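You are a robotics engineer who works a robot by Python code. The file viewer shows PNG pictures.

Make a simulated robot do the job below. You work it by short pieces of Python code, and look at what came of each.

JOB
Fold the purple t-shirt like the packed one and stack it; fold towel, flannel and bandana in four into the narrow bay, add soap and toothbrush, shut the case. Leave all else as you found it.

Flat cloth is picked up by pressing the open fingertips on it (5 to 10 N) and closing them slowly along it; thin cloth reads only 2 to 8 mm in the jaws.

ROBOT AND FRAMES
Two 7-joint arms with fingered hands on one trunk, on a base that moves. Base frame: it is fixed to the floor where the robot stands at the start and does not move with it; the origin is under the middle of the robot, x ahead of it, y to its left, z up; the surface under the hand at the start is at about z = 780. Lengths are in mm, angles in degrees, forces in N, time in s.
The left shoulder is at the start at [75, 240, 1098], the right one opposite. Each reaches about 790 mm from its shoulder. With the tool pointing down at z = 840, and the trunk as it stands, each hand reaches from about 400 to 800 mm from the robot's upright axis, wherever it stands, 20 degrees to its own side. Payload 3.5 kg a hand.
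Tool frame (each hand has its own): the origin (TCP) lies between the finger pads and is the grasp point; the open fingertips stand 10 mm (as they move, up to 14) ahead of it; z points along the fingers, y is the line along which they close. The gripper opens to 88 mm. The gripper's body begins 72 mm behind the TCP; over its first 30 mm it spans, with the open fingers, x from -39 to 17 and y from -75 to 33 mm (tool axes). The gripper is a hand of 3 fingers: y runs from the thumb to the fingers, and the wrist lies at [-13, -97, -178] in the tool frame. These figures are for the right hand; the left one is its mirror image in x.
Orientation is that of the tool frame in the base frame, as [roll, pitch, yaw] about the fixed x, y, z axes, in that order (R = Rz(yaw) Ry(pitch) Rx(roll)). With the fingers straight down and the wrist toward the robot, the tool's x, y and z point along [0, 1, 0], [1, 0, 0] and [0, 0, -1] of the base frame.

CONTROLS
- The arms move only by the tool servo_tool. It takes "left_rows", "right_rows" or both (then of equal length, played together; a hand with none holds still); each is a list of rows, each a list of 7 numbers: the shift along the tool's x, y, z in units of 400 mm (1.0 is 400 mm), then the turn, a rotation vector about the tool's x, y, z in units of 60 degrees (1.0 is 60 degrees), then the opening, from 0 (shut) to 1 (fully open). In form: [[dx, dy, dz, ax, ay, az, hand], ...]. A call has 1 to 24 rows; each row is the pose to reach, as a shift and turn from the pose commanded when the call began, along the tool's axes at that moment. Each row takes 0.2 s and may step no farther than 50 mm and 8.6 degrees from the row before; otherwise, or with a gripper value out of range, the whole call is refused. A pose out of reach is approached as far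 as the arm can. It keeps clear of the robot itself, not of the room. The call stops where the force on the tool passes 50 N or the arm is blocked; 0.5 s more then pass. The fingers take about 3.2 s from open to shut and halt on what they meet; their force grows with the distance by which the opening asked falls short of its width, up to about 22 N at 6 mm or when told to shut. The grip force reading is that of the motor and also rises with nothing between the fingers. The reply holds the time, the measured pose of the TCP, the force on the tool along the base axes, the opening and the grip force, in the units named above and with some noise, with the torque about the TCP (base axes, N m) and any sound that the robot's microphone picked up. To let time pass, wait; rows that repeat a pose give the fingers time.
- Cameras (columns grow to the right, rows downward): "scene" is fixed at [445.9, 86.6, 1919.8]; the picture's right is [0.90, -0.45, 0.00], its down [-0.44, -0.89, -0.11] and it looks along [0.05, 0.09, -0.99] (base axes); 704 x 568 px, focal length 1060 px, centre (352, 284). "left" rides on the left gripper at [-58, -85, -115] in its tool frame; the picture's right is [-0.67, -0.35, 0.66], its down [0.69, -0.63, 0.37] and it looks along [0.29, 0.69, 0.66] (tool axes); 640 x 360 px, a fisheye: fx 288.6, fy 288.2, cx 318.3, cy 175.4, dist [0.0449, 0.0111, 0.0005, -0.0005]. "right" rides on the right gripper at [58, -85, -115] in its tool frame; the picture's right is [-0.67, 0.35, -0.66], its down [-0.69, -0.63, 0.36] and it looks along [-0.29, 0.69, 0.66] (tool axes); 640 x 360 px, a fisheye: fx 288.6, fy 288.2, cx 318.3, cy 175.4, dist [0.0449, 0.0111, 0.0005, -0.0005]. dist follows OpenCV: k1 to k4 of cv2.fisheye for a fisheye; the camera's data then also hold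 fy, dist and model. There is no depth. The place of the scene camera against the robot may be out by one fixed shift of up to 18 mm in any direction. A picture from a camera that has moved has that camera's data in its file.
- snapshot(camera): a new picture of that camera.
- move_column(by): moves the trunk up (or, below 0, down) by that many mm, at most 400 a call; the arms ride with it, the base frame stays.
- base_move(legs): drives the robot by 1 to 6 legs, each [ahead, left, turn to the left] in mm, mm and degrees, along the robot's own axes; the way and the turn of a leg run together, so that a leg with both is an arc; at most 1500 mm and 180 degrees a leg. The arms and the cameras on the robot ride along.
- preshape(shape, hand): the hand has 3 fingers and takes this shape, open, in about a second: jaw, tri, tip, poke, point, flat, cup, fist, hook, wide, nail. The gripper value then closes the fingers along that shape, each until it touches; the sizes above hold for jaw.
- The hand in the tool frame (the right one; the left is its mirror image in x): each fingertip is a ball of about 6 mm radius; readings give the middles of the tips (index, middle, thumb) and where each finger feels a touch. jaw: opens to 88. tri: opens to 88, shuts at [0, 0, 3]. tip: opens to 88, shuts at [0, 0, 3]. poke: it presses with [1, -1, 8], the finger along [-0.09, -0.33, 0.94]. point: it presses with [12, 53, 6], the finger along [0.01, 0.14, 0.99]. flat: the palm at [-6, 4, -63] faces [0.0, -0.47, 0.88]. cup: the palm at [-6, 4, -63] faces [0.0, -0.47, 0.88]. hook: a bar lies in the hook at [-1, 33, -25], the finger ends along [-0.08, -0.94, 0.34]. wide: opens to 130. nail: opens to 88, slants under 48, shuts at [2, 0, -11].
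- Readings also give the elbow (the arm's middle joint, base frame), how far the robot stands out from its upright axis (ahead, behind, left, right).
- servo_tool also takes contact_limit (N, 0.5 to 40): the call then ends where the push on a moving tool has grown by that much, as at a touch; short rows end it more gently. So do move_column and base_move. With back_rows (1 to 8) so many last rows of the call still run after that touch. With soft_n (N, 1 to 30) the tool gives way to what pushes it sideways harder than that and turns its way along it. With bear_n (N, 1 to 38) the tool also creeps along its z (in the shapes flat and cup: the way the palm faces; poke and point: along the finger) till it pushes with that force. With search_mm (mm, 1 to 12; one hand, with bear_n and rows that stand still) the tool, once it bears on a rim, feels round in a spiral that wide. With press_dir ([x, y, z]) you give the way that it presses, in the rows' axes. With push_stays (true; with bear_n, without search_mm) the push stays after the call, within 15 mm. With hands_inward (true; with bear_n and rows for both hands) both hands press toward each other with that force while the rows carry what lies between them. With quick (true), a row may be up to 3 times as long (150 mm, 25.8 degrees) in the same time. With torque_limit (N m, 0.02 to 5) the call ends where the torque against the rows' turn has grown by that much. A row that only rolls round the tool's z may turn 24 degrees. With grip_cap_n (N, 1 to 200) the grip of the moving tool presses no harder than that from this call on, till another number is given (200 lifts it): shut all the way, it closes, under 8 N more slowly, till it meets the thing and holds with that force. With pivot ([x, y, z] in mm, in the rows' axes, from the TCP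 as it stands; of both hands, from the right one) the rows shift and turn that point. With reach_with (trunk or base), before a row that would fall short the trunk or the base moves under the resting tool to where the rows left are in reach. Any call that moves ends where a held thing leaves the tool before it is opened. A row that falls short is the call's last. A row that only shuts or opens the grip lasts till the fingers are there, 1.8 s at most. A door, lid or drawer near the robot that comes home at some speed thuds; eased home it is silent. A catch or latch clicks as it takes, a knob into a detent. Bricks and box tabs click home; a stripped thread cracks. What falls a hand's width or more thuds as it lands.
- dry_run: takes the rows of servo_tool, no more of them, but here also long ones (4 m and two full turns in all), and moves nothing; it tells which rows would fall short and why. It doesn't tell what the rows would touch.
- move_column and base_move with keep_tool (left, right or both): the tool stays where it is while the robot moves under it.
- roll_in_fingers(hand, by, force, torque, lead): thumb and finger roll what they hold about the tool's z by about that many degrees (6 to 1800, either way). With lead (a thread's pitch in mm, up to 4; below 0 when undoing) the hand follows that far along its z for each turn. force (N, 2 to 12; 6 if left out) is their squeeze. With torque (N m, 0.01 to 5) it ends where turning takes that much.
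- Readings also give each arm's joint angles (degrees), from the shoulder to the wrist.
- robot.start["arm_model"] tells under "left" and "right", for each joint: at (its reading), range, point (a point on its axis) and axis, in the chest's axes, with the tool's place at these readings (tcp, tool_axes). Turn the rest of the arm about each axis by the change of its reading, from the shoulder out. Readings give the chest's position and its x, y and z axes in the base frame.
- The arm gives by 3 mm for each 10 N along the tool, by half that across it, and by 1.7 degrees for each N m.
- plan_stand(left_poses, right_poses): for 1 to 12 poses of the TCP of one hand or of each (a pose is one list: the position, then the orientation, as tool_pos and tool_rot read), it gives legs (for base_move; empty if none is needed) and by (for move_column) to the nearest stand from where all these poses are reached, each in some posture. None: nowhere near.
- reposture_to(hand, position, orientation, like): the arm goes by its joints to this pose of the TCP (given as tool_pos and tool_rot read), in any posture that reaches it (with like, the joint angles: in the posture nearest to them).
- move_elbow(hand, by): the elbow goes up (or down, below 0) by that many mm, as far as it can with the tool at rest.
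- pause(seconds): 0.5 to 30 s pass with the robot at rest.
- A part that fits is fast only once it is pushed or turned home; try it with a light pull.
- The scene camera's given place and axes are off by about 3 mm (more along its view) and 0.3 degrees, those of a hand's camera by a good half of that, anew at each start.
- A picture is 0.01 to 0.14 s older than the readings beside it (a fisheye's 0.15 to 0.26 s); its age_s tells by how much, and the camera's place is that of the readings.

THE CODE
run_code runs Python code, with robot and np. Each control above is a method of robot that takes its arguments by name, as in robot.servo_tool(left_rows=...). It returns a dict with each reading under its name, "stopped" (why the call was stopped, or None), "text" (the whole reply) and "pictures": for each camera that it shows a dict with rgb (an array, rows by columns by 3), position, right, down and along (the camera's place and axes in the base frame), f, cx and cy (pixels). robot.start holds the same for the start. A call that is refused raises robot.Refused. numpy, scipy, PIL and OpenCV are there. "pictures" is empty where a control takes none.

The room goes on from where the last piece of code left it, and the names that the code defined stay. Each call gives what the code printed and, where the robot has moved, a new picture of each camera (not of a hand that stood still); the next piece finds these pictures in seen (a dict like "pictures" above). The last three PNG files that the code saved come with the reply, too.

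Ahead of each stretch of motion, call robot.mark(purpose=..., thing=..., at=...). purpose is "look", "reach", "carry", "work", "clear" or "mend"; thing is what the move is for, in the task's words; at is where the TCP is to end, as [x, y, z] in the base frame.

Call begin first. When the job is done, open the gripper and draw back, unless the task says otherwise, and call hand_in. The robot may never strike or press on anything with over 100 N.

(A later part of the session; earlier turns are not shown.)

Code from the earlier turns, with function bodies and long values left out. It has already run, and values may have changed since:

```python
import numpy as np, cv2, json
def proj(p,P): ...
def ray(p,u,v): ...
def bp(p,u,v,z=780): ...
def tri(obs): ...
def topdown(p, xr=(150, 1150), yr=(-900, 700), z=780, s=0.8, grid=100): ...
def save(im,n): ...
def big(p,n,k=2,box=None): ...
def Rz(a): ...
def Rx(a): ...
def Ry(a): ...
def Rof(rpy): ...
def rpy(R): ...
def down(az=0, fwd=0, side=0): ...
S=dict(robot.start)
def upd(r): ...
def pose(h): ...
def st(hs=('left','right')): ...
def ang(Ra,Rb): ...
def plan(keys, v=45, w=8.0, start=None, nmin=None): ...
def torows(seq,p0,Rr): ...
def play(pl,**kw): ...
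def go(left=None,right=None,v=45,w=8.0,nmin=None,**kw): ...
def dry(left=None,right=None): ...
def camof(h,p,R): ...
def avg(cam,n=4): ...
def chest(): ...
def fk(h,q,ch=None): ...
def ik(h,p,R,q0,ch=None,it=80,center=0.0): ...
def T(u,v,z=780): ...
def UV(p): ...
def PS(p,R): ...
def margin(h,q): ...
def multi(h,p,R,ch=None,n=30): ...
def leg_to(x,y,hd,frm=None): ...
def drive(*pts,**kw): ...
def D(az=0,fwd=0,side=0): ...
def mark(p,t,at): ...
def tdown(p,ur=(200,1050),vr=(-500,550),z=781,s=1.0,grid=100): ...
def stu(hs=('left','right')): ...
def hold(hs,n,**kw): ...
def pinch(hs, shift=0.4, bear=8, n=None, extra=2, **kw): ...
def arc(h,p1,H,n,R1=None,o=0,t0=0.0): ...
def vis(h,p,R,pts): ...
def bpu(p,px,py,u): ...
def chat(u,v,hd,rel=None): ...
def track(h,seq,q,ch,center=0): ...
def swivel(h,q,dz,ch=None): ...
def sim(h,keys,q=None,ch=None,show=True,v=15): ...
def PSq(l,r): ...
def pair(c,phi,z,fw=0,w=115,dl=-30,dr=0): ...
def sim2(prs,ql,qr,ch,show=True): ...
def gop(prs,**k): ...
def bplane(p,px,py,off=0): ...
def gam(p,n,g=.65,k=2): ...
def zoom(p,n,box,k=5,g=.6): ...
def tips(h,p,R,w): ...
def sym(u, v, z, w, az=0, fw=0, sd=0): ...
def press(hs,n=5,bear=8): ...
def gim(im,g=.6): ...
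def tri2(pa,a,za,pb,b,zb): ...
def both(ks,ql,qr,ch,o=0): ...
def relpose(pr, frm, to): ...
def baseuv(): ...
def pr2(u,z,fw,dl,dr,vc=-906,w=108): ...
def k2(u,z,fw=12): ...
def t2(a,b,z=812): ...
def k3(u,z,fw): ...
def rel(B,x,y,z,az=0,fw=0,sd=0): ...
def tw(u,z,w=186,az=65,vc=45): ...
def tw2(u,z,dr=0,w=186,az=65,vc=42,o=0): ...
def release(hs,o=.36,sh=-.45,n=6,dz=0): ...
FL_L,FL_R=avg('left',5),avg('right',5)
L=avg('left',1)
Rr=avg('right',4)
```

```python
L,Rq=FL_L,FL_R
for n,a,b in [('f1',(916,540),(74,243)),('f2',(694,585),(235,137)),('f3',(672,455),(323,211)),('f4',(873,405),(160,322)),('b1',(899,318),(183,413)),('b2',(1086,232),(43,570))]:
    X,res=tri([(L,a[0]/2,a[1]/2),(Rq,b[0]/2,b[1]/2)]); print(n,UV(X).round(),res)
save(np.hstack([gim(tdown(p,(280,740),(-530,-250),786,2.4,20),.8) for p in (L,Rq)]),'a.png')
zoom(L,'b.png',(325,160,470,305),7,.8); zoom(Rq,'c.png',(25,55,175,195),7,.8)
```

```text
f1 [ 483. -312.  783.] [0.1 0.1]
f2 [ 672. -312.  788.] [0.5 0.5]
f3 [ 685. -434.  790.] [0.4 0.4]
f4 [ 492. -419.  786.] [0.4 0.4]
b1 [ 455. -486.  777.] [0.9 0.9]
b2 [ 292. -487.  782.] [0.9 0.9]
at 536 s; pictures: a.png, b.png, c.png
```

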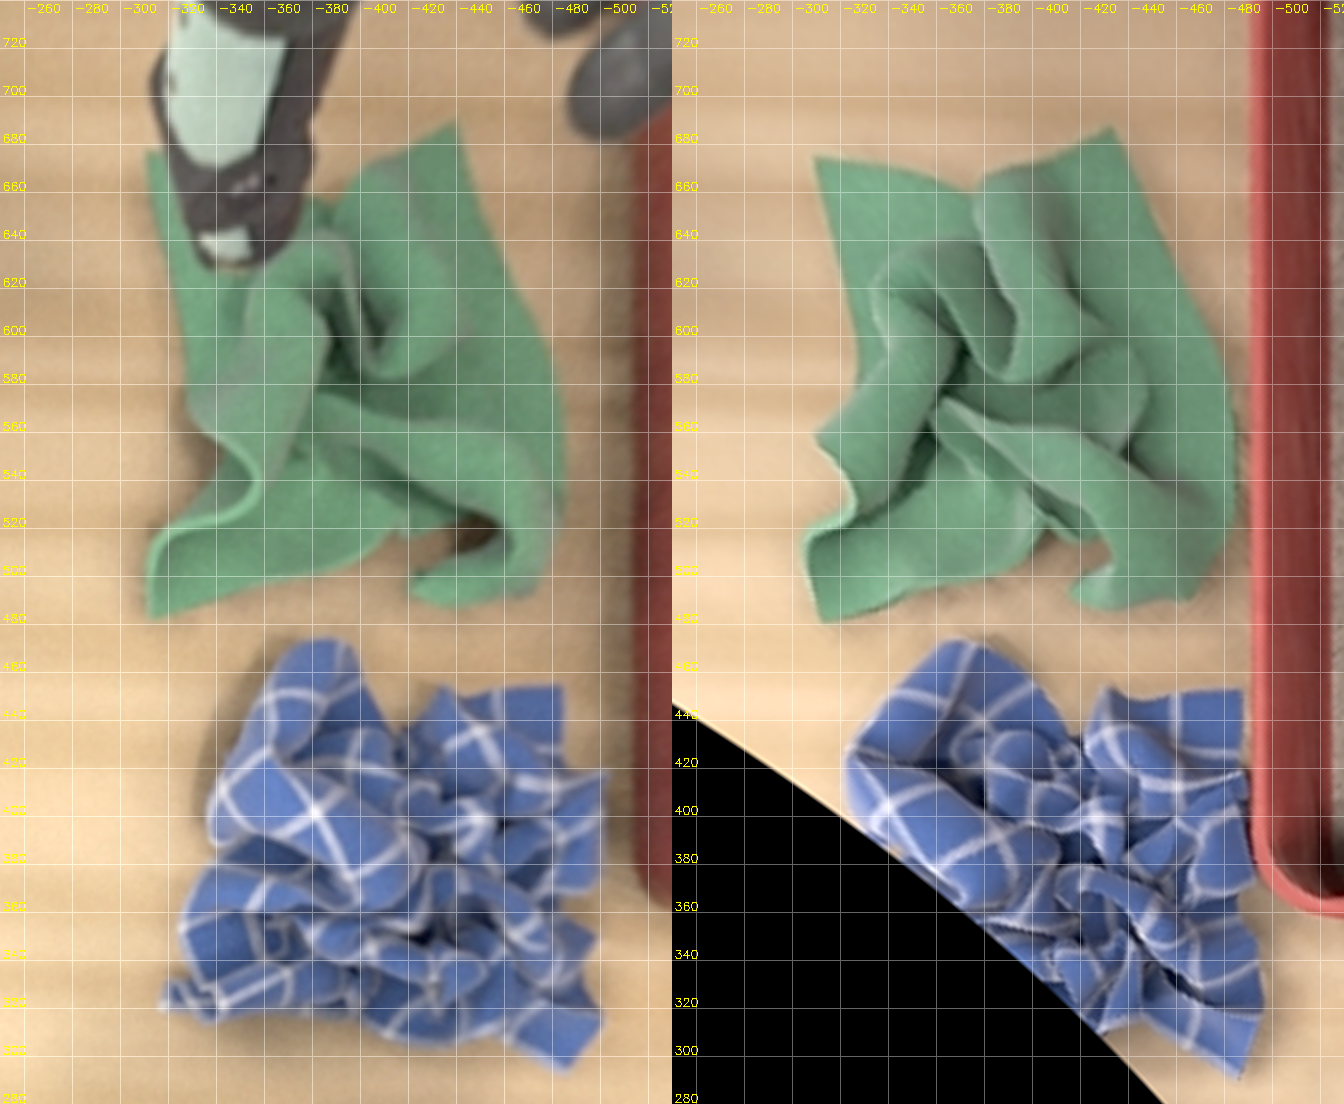

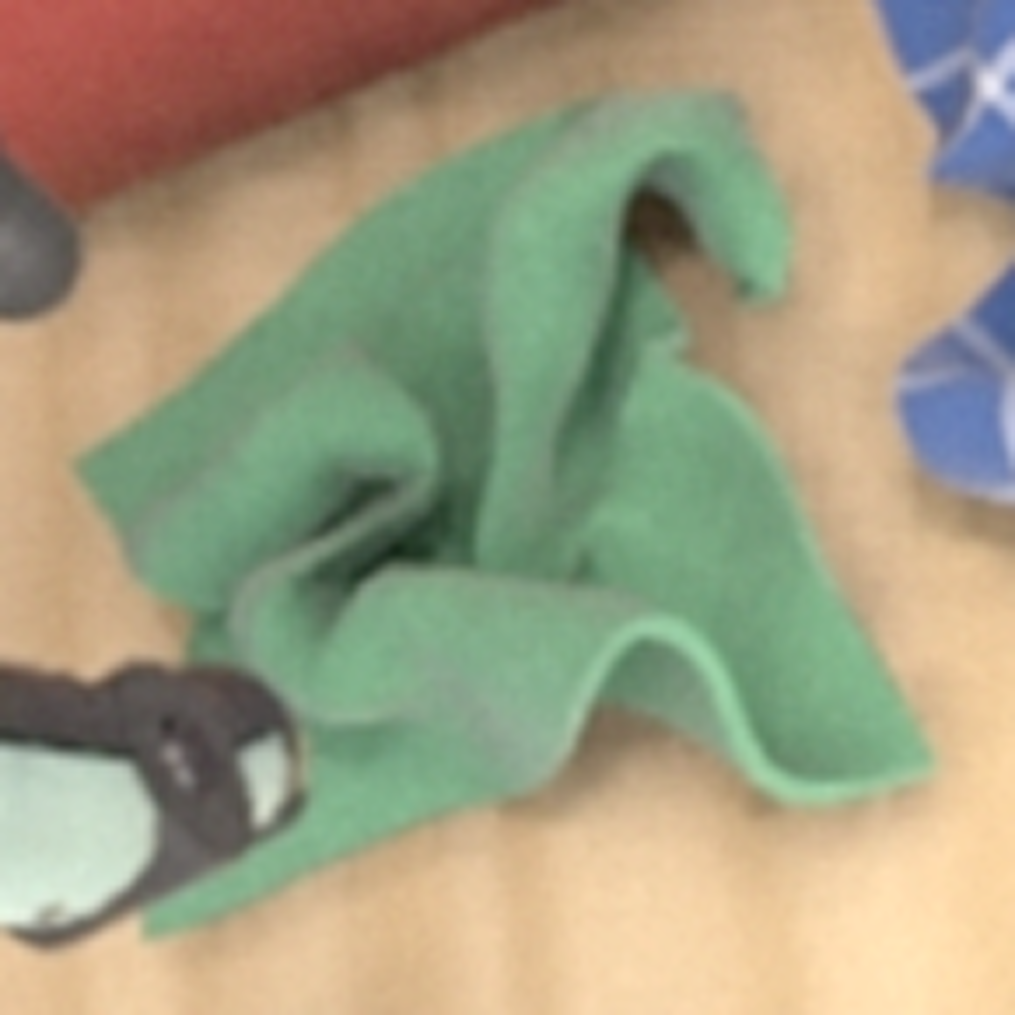

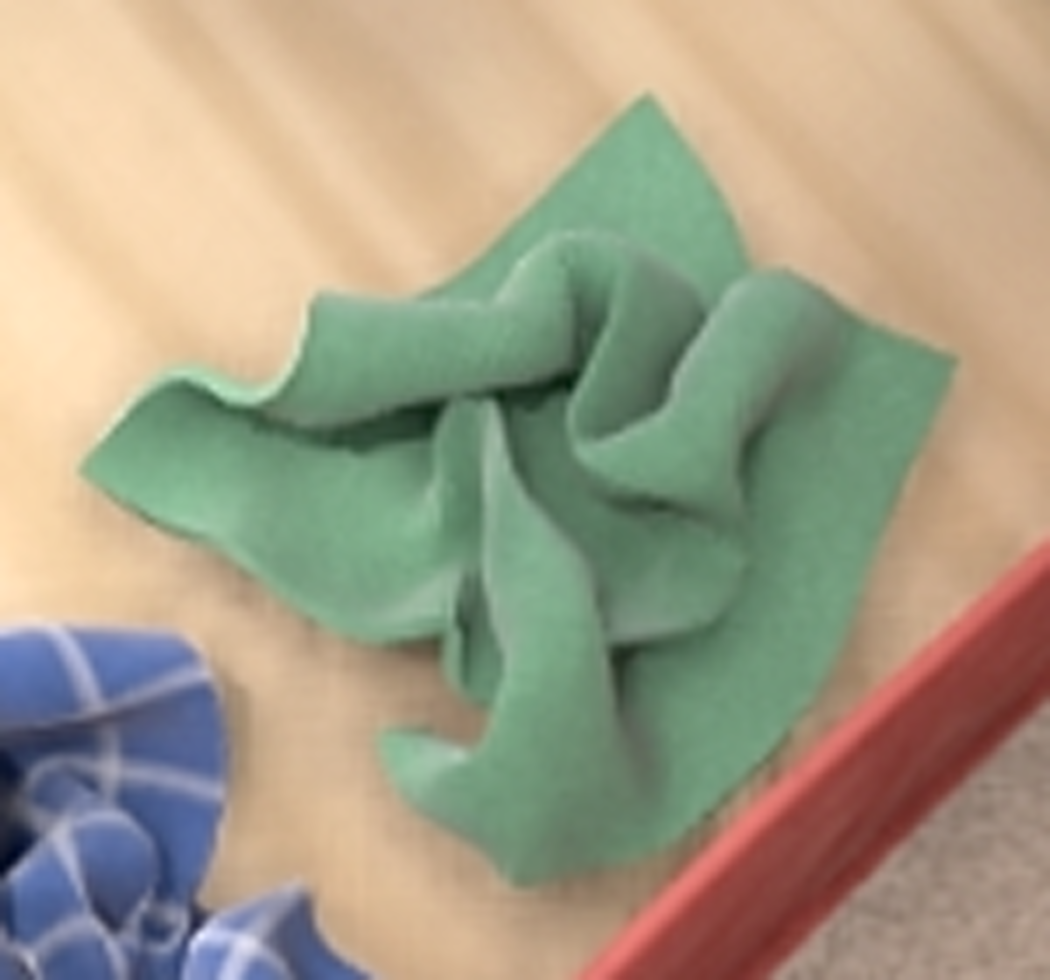

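```python
TWL=Rr
ql=sim('left',[(T(641,-329,850),D(10),.36),(T(641,-329,793),D(10),.36),(T(650,-235,835),D(0),0)])
qr=sim('right',[(T(620,-560,990),D(15),.36),(T(652,-436,850),D(21),.36),(T(652,-436,793),D(21),.36)])
mark('reach','flannel',T(641,-329,793))
go(left=[(T(610,-320,920),D(-5),.38),(T(641,-329,835),D(10),.36)],right=[(T(570,-650,1000),D(10),.38),(T(610,-600,985),D(14),.38)],v=[38,25]); stu()
L=avg('left',3); save(gim(tdown(L,(470,740),(-500,-250),785,3.5,20),.8),'a.png')
```

```text
left [ 641. -329.  850.] q [ 87.  44. -77.  91.  73. -88. 110.] err 0 elb [ 402.  -88. 1077.] minz 1077 wr [ 543. -333. 1028.]
  left [ 641. -329.  793.] q [ 82.  41. -80.  86.  65. -83. 110.] err 0 elb [ 399.  -96. 1045.] minz 1045 wr [ 543. -333.  971.]
  left [ 650. -235.  835.] q [ 81.  59. -77.  93.  69. -68.  86.] err 0 elb [ 364.  -16. 1080.] minz 1050 wr [ 553. -222. 1013.]
  right [ 620. -560.  990.] q [100.  60. -75.  99.  93. -75.  72.] err 0 elb [ 358. -828. 1165.] minz 1165 wr [ 529. -597. 1168.]
  right [ 652. -436.  850.] q [ 91.  33. -80.  77.  75. -63.  70.] err 0 elb [ 407. -716. 1079.] minz 1079 wr [ 566. -483. 1028.]
  right [ 652. -436.  793.] q [ 86.  30. -82.  72.  68. -58.  69.] err 0 elb [ 403. -707. 1046.] minz 1046 wr [ 566. -483.  971.]
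t 539.9 stopped None
  left uvz [ 642.4 -329.7  833.5] az 9.7 z [-0.    0.01 -1.  ] F [-1.5, -2.0, 2.1] w 31.6 g 0.1 q [ 86  44 -78  91  71 -87 111] elb [ 402.  -88. 1070.]
  right uvz [ 612.1 -599.7  983. ] az 13.8 z [-0.01 -0.   -1.  ] F [0.9, 0.7, 1.6] w 34.0 g 0.1 q [ 99  67 -76 103  94 -73  70] elb [ 335. -856. 1170.]
at 540 s; pictures: scene, right, left, a.png
```

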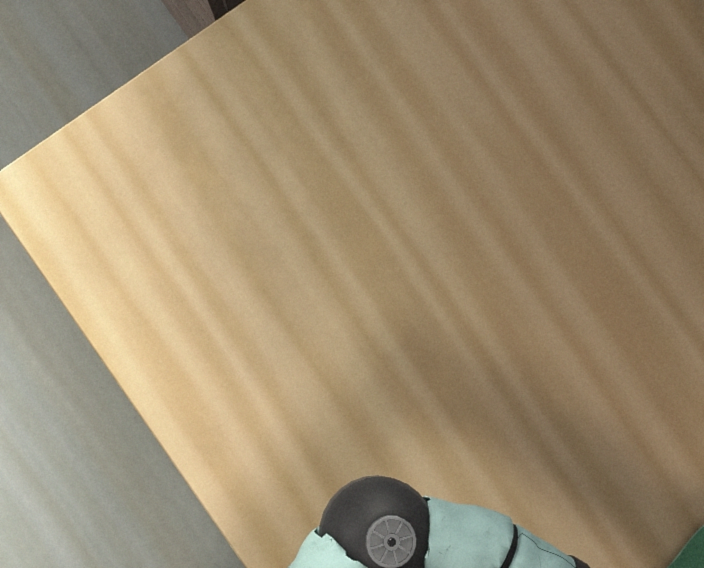

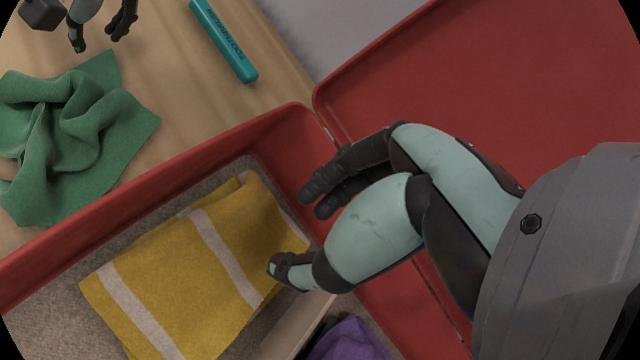

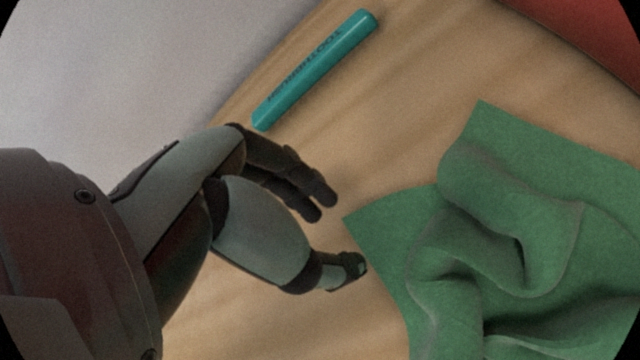

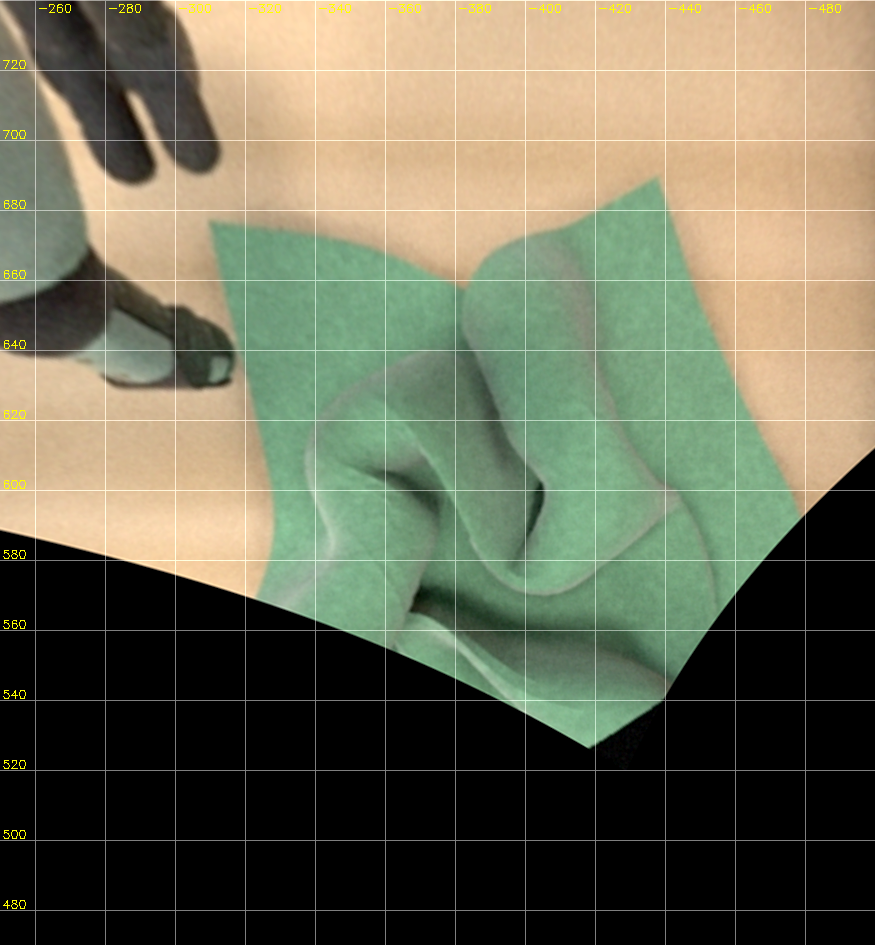

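```python
go(left=[(T(645,-328,793),D(10),.36)],v=18)
press(['left'],6,8); stu(['left'])
pinch(['left'],0.1,bear=8); stu(['left'])
mark('work','flannel',T(655,-225,825))
go(left=[(T(650,-315,815),D(8),0),(T(657,-225,825),D(0),0)],right=[(T(625,-560,975),D(16),.36),(T(650,-470,950),D(20),.36)],v=[18,22]); stu()
Rr=avg('right',3); save(gim(tdown(Rr,(470,740),(-500,-200),785,3.5,20),.8),'a.png')
```

```text
t 542.5 stopped None
  left uvz [ 645.1 -328.4  792.8] az 10.2 z [ 0. -0. -1.] F [-2.3, 0.0, 8.0] w 30.3 g 0.0 q [ 82  41 -79  87  65 -83 110] elb [ 399.  -93. 1045.]
t 545.5 stopped None
  left uvz [ 647.8 -328.8  790.7] az 10.1 z [ 0.   -0.01 -1.  ] F [-0.9, -0.9, 10.2] w 9.2 g 21.7 q [ 81  41 -79  86  65 -82 109] elb [ 400.  -96. 1043.]
t 548.3 stopped None
  left uvz [ 657.3 -223.1  822.7] az 0.1 z [-0.  0. -1.] F [-0.7, -1.8, 1.3] w 6.1 g 22.0 q [ 78  59 -75  92  68 -67  84] elb [ 361.  -11. 1071.]
  right uvz [ 650.1 -469.8  950.5] az 20.1 z [-0. -0. -1.] F [1.5, -0.9, 1.1] w 33.0 g 0.0 q [100  44 -77  86  89 -72  69] elb [ 398. -753. 1141.]
at 548 s; pictures: scene, right, left, a.png
```

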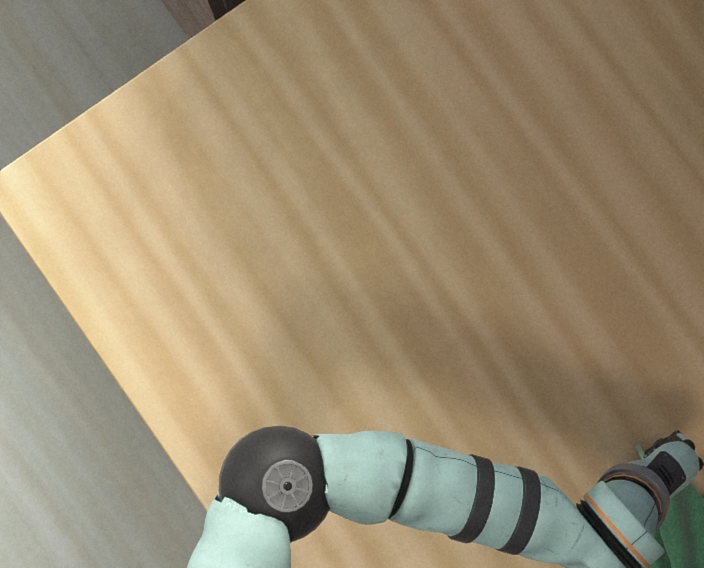

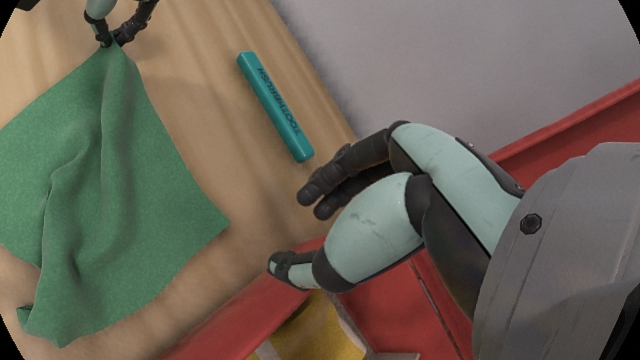

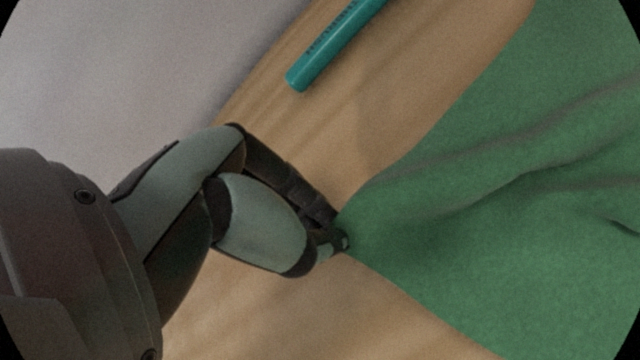

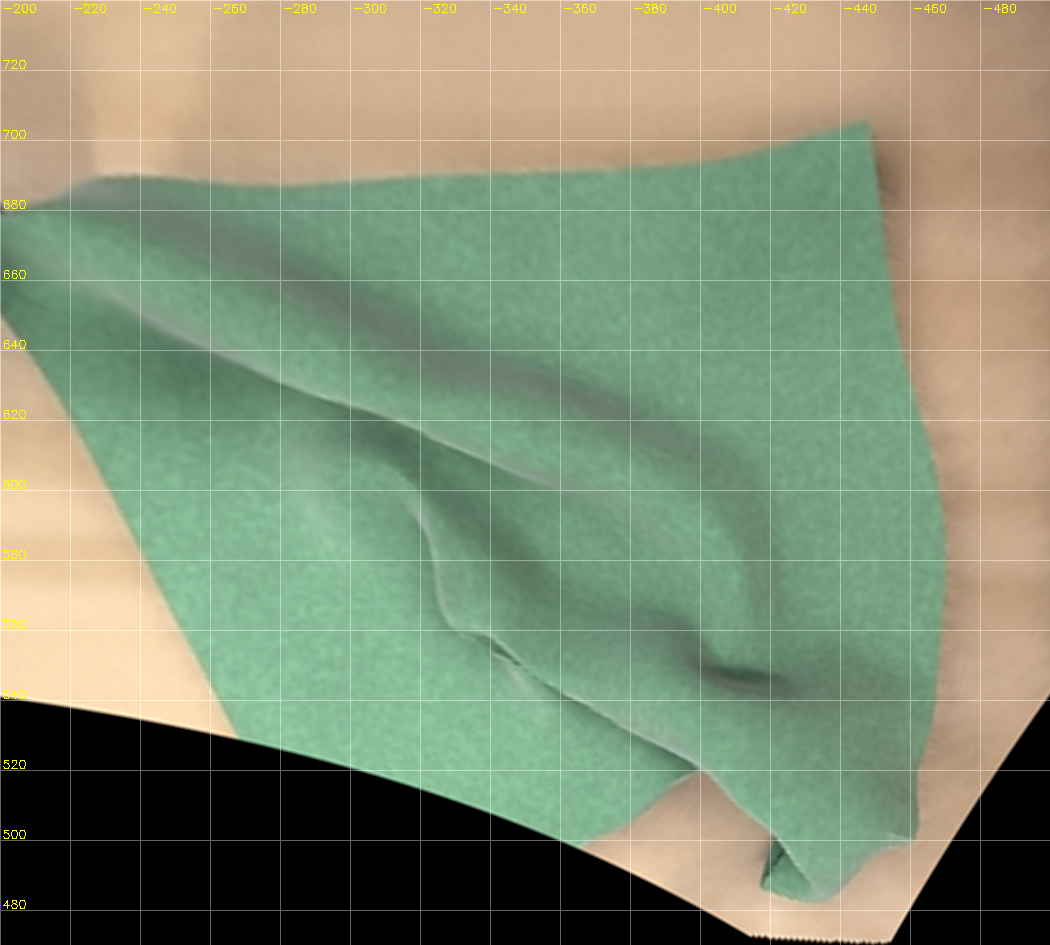

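```python
mark('reach','flannel',T(671,-437,793))
go(right=[(T(671,-438,850),D(10),.36),(T(671,-437,793),D(10),.36)],v=[30,18])
press(['right'],6,8); stu(['right'])
pinch(['right'],0.1,bear=8); stu(['right'])
mark('carry','flannel',T(620,-300,1080))
go(left=[(T(660,-222,835),D(0),0),(T(630,-205,950),D(-5),0),(T(600,-200,1085),D(-5),0)],right=[(T(670,-432,820),D(8),0),(T(630,-415,950),D(5),0),(T(600,-410,1085),D(5),0)],v=[12,28,28]); stu()
L=avg('left',1); Rr=avg('right',1); gam(L,'a.png',.8); gam(Rr,'b.png',.8)
```

```text
t 552.2 stopped None
  right uvz [ 671.  -436.8  792.9] az 10.1 z [ 0. -0. -1.] F [-0.1, 0.0, 8.6] w 28.6 g 0.1 q [ 89  27 -84  68  68 -62  82] elb [ 408. -687. 1053.]
t 555.1 stopped None
  right uvz [ 673.6 -436.8  791. ] az 10.0 z [ 0.01 -0.   -1.  ] F [0.1, -1.9, 8.7] w 8.5 g 21.6 q [ 89  26 -84  67  68 -62  81] elb [ 408. -685. 1052.]
t 558.9 stopped None
  left uvz [ 599.9 -201.1 1085.4] az -4.8 z [-0.  0. -1.] F [-1.4, -0.5, 1.2] w 3.7 g 22.4 q [103  77 -67 104 108 -91  76] elb [ 311.   26. 1201.]
  right uvz [ 600.8 -410.3 1082.2] az 5.0 z [-0. -0. -1.] F [1.2, -1.2, 1.8] w 7.1 g 22.2 q [118  38 -75  85 106 -98  99] elb [ 392. -695. 1226.]
at 559 s; pictures: scene, right, left, a.png, b.png
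```

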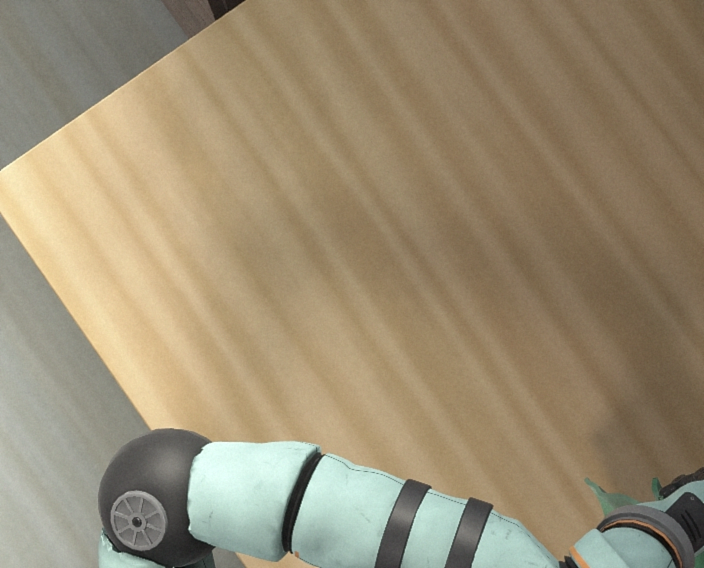

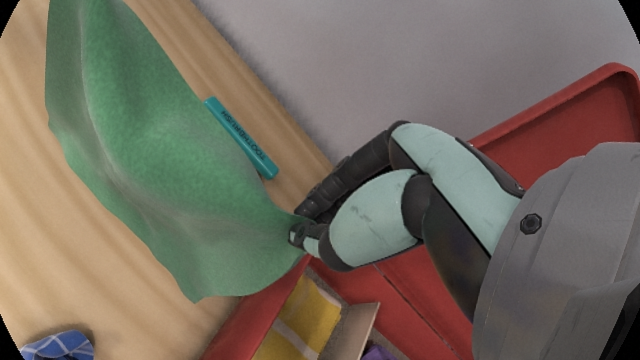

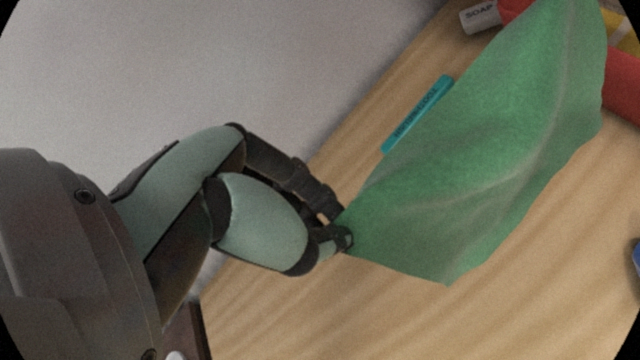

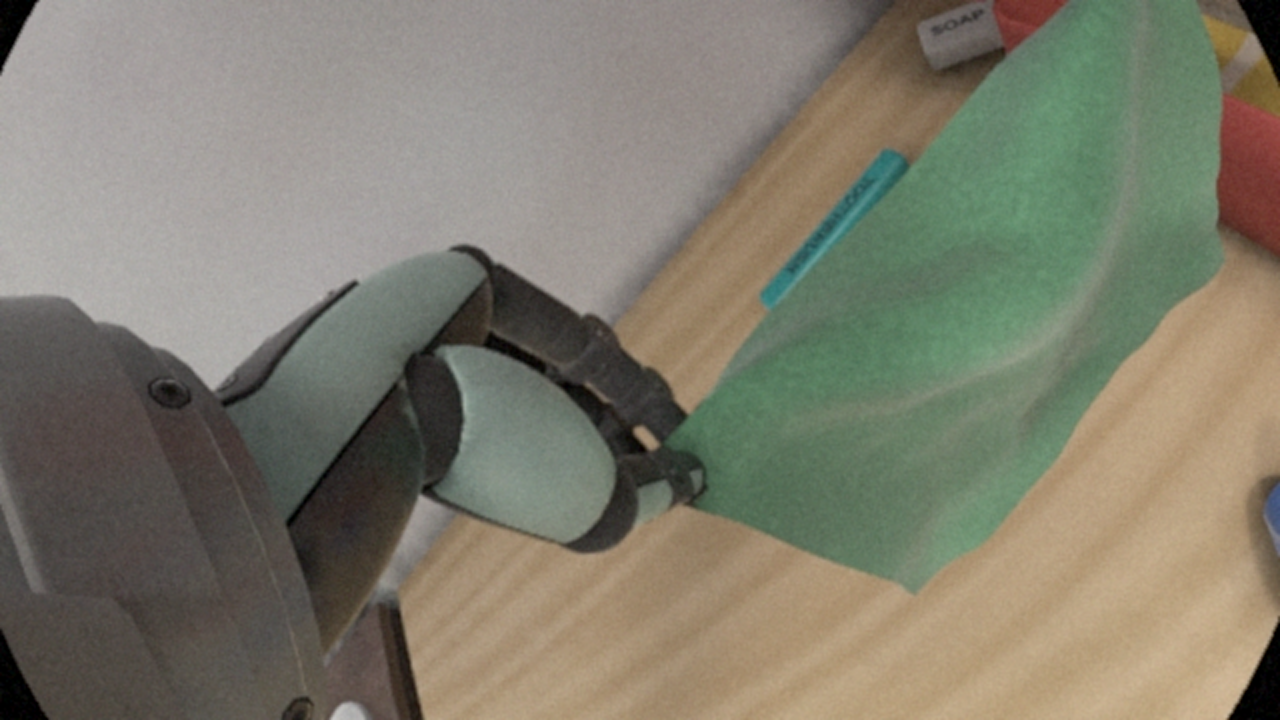

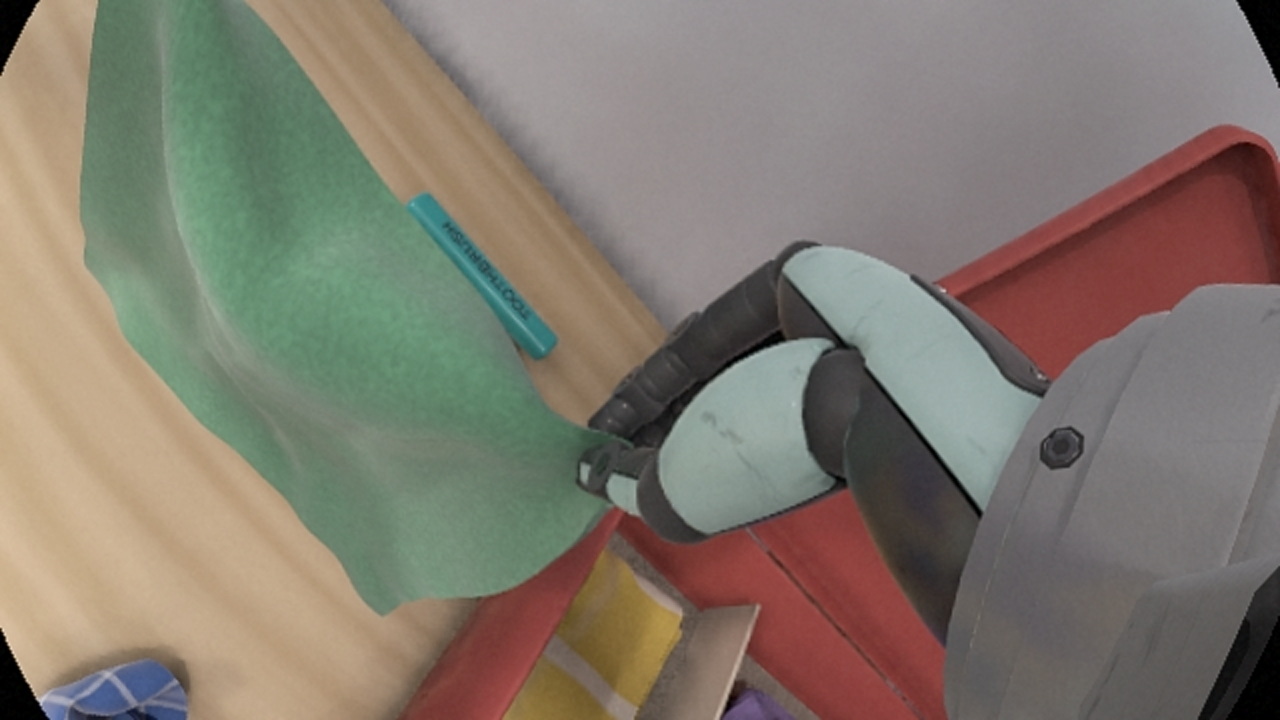

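```python
SOAP_L,SOAP_R=L,Rr
for a,b in(((917,594),(85,265)),((1224,262),(385,615))):
    X,res=tri([(L,a[0]/2,a[1]/2),(Rr,b[0]/2,b[1]/2)]); print(UV(X).round(),res)
mark('carry','flannel',T(600,-20,1085))
drive((23,-110,0)); stu()
B=baseuv()
def fl(u,z,w=106,az=5,vc=-50,fw=0): return sym(u,vc,z,w,az,fw)
ql,qr=both([fl(690,1040),fl(610,970),fl(490,878),fl(540,900),fl(660,800)],S['left_joint angles'],S['right_joint angles'],None)
```

```text
[ 574. -190.  874.] [3.2 3.2]
[ 569. -442.  864.] [3.7 3.7]
base uv [  29.1 -104.4] 0.1 None
t 561.8 stopped None
  left uvz [ 596.4  130.2 1085.2] az -3.7 z [ 0. -0. -1.] F [-0.5, -2.5, 0.9] w 3.7 g 22.5 q [103  77 -67 104 108 -91  76] elb [ 303.  350. 1201.]
  right uvz [ 600.9  -79.2 1082.5] az 6.1 z [-0. -0. -1.] F [1.3, 0.2, 1.3] w 7.1 g 23.0 q [118  38 -75  85 106 -98  99] elb [ 398. -370. 1226.]
  left [ 690.   56. 1040.] q [102.  55. -69.  79.  98. -85.  69.] err 0 elb [ 383.  265. 1169.] minz 1169 wr [ 594.   77. 1218.]
  left [610.  56. 970.] q [ 94.  64. -72. 105.  89. -83.  87.] err 0 elb [ 354.  315. 1150.] minz 1150 wr [ 514.   77. 1148.]
  left [490.  56. 878.] q [ 83.  70. -78. 133.  71. -87. 112.] err 0 elb [ 326.  350. 1115.] minz 1115 wr [ 394.   77. 1056.]
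  left [540.  56. 900.] q [ 87.  68. -76. 123.  76. -83. 102.] err 0 elb [ 336.  339. 1124.] minz 1118 wr [ 444.   77. 1078.]
  left [660.  56. 800.] q [ 79.  50. -78.  86.  65. -63.  80.] err 0 elb [ 376.  280. 1055.] minz 1055 wr [564.  77. 978.]
  right [ 690. -156. 1040.] q [108.  39. -73.  71.  96. -87.  78.] err 0 elb [ 409. -393. 1177.] minz 1177 wr [ 594. -177. 1218.]
  right [ 610. -156.  970.] q [102.  48. -77.  98.  89. -88.  99.] err 0 elb [ 399. -440. 1159.] minz 1159 wr [ 515. -177. 1148.]
  right [ 490. -156.  878.] q [ 96.  49. -86. 125.  77. -96. 128.] err 0 elb [ 396. -456. 1124.] minz 1124 wr [ 395. -177. 1056.]
  right [ 540. -156.  900.] q [ 97.  49. -83. 115.  79. -90. 116.] err 0 elb [ 396. -455. 1132.] minz 1127 wr [ 444. -177. 1078.]
  right [ 660. -156.  800.] q [ 87.  35. -84.  78.  67. -68.  91.] err 0 elb [ 408. -405. 1058.] minz 1058 wr [ 564. -177.  978.]
at 562 s; pictures: scene, right, left
```

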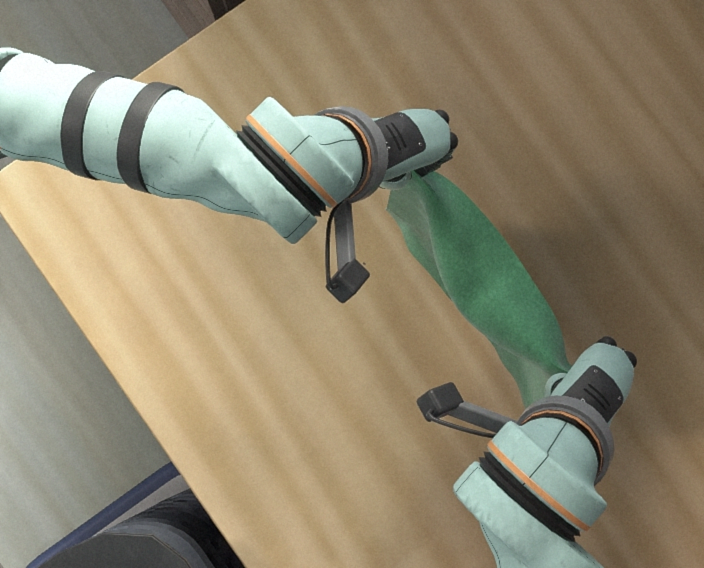

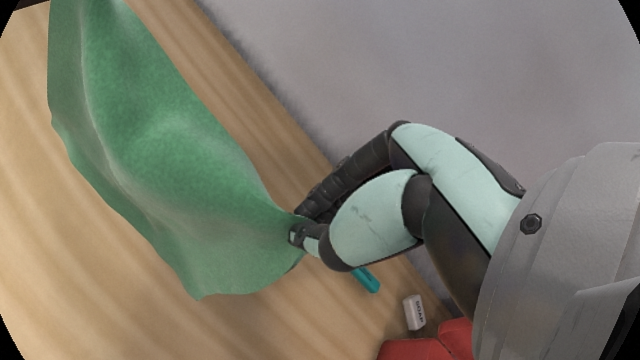

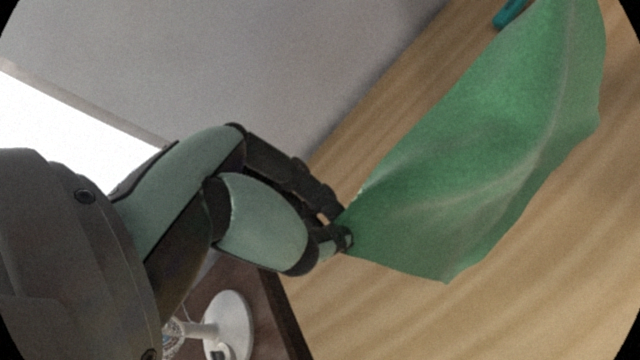

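```python
SOAP_R2=avg('right',2)
mark('work','flannel first fold',T(500,-40,875))
def fl(u,z,w=109,az=5,vc=-40,fw=0): return sym(u,vc,z,w,az,fw)
gop([fl(720,1035),fl(705,1012),fl(615,965),fl(505,875)],v=[28,14,20,20]); stu()
A=avg('scene',3); save(tdown(A,(400,800),(-250,200),784,2.4,20),'a.png')
```

```text
t 568.2 stopped None
  left uvz [506.4  68.7 874.6] az -4.7 z [-0.  0. -1.] F [-0.8, -1.7, 2.3] w 3.7 g 22.2 q [ 81  72 -77 130  70 -84 107] elb [ 318.  355. 1114.]
  right uvz [ 505.7 -149.3  875. ] az 5.1 z [-0. -0. -1.] F [1.4, -0.8, 0.8] w 7.1 g 22.3 q [ 95  47 -85 121  76 -95 126] elb [ 398. -451. 1121.]
at 568 s; pictures: scene, right, left, a.png
```

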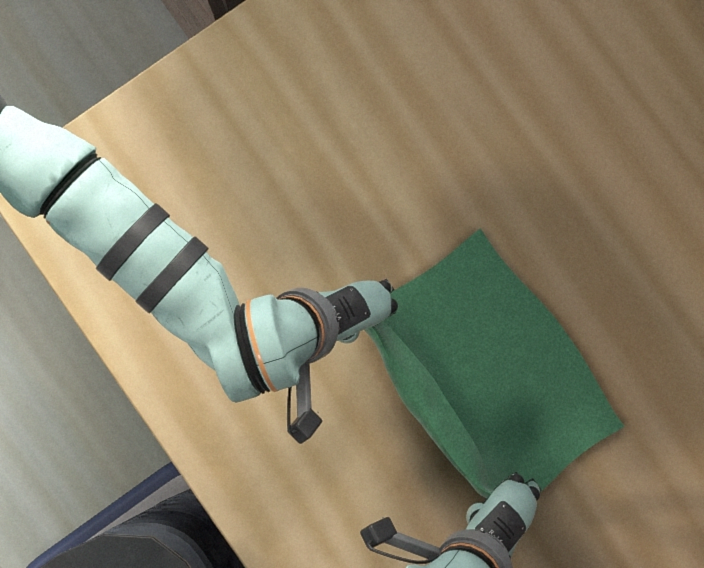

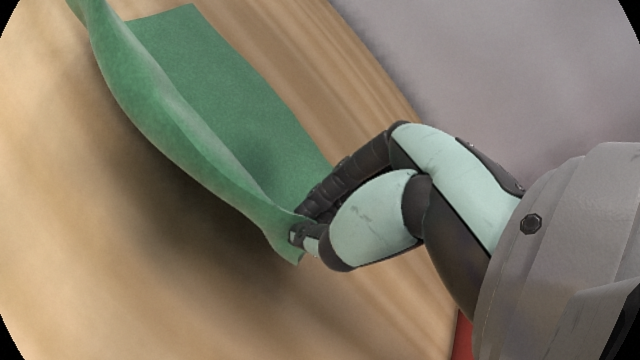

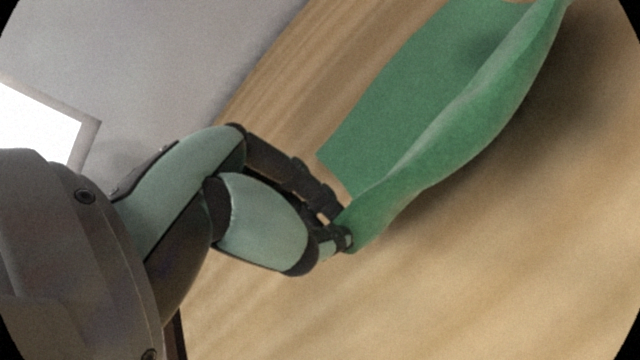

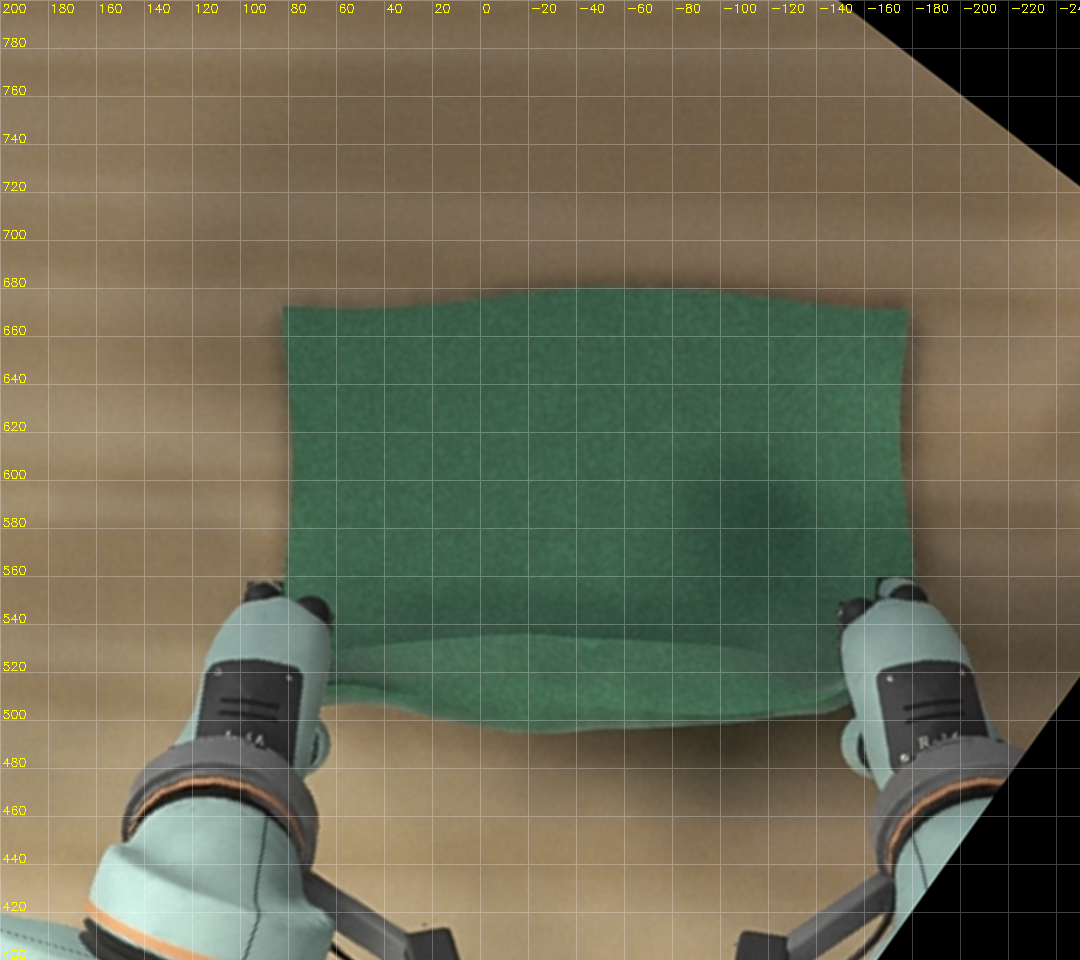

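```python
def fl(u,z,w=109,az=5,vc=-46,fw=0): return sym(u,vc,z,w,az,fw)
mark('work','flannel first fold',T(638,-46,799))
gop([fl(545,888),fl(595,848),fl(640,802)],v=18); stu()
A=avg('scene',3); save(tdown(A,(400,800),(-250,200),788,2.4,20),'a.png')
```

```text
t 570.9 stopped None
  left uvz [639.   62.6 802.5] az -5.3 z [-0.  0. -1.] F [-2.3, -3.3, 3.7] w 3.7 g 21.8 q [ 78  54 -78  94  64 -65  84] elb [ 364.  297. 1060.]
  right uvz [ 640.9 -154.8  803.6] az 4.7 z [ 0.    0.01 -1.  ] F [2.1, -0.4, 5.7] w 7.5 g 22.4 q [ 87  38 -84  85  66 -71  97] elb [ 406. -418. 1065.]
at 571 s; pictures: scene, right, left, a.png
```

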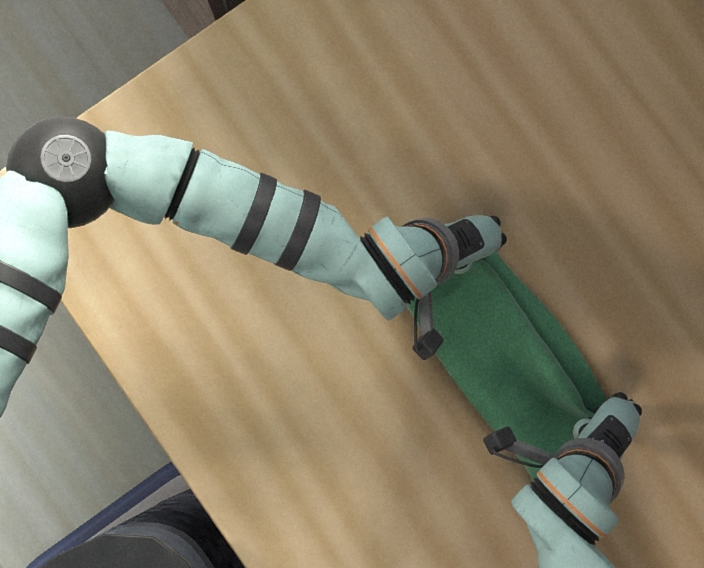

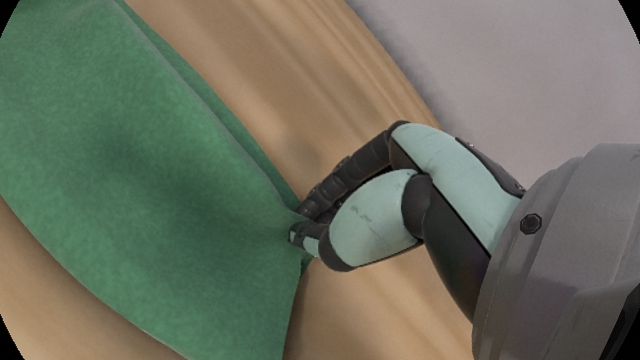

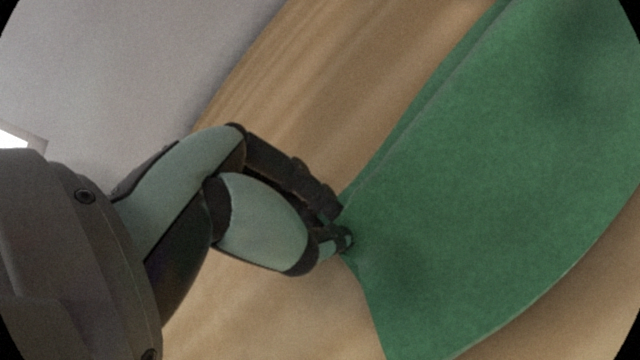

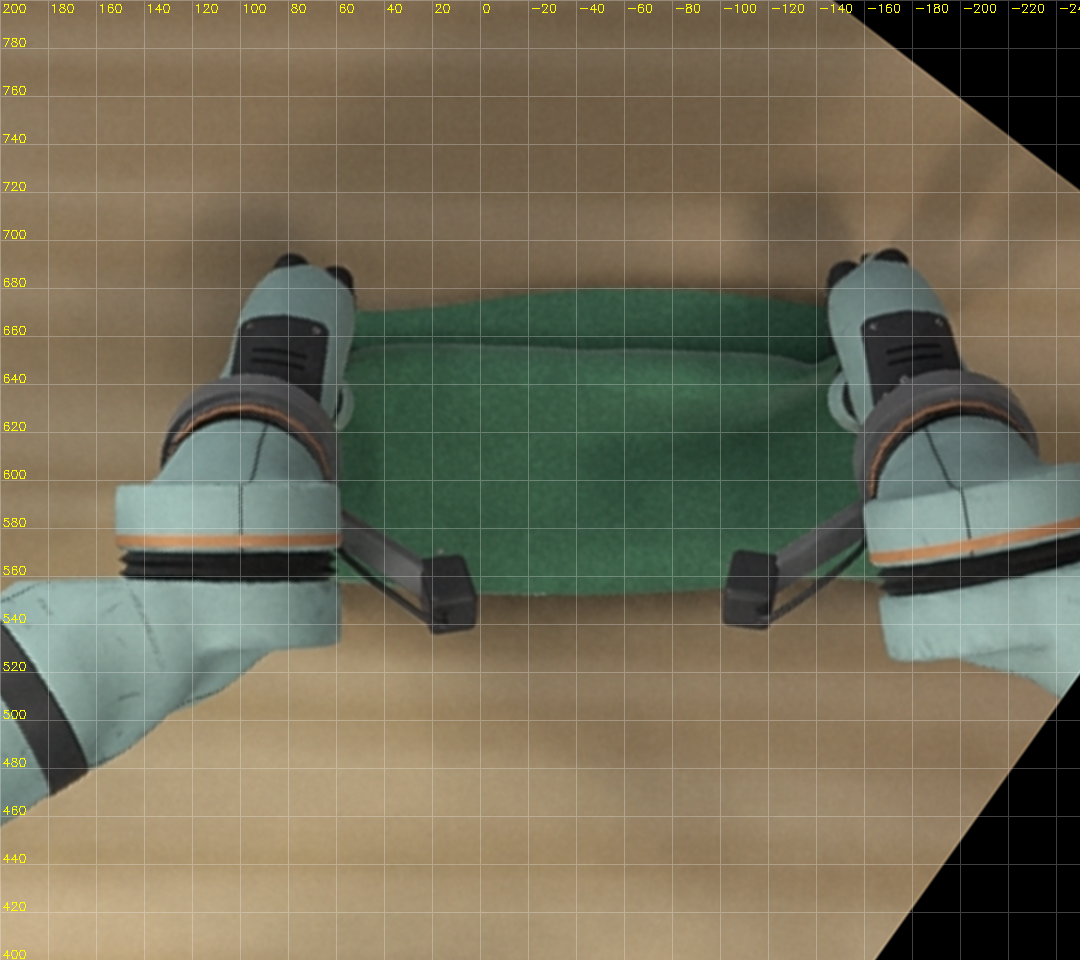

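```python
mark('clear','flannel',T(640,-46,890))
gop([fl(641,809)],v=8)
release(['left','right'],.4,.45,6)
pl,pr_=pose('left'),pose('right')
go(left=[(pl[0]+T(4,0,45),pl[1],.4),(T(600,170,910),D(-35),.45)],right=[(pr_[0]+T(4,0,45),pr_[1],.4),(T(620,-160,900),D(45),.5)],v=[18,35]); stu()
A=avg('scene',3); save(tdown(A,(400,800),(-250,200),788,2.4,20),'a.png')
```

```text
t 575.9 stopped None
  left uvz [598.5 170.1 910.2] az -34.8 z [ 0.  0. -1.] F [-0.8, -2.1, 1.3] w 39.1 g 0.0 q [ 77  81 -67 101 105 -53  18] elb [ 278.  384. 1127.]
  right uvz [ 619.1 -160.6  899.6] az 45.0 z [ 0.01  0.   -1.  ] F [0.6, -0.3, 0.7] w 42.8 g 0.0 q [ 90  50 -76  92  92 -57  36] elb [ 389. -472. 1109.]
at 576 s; pictures: scene, right, left, a.png
```

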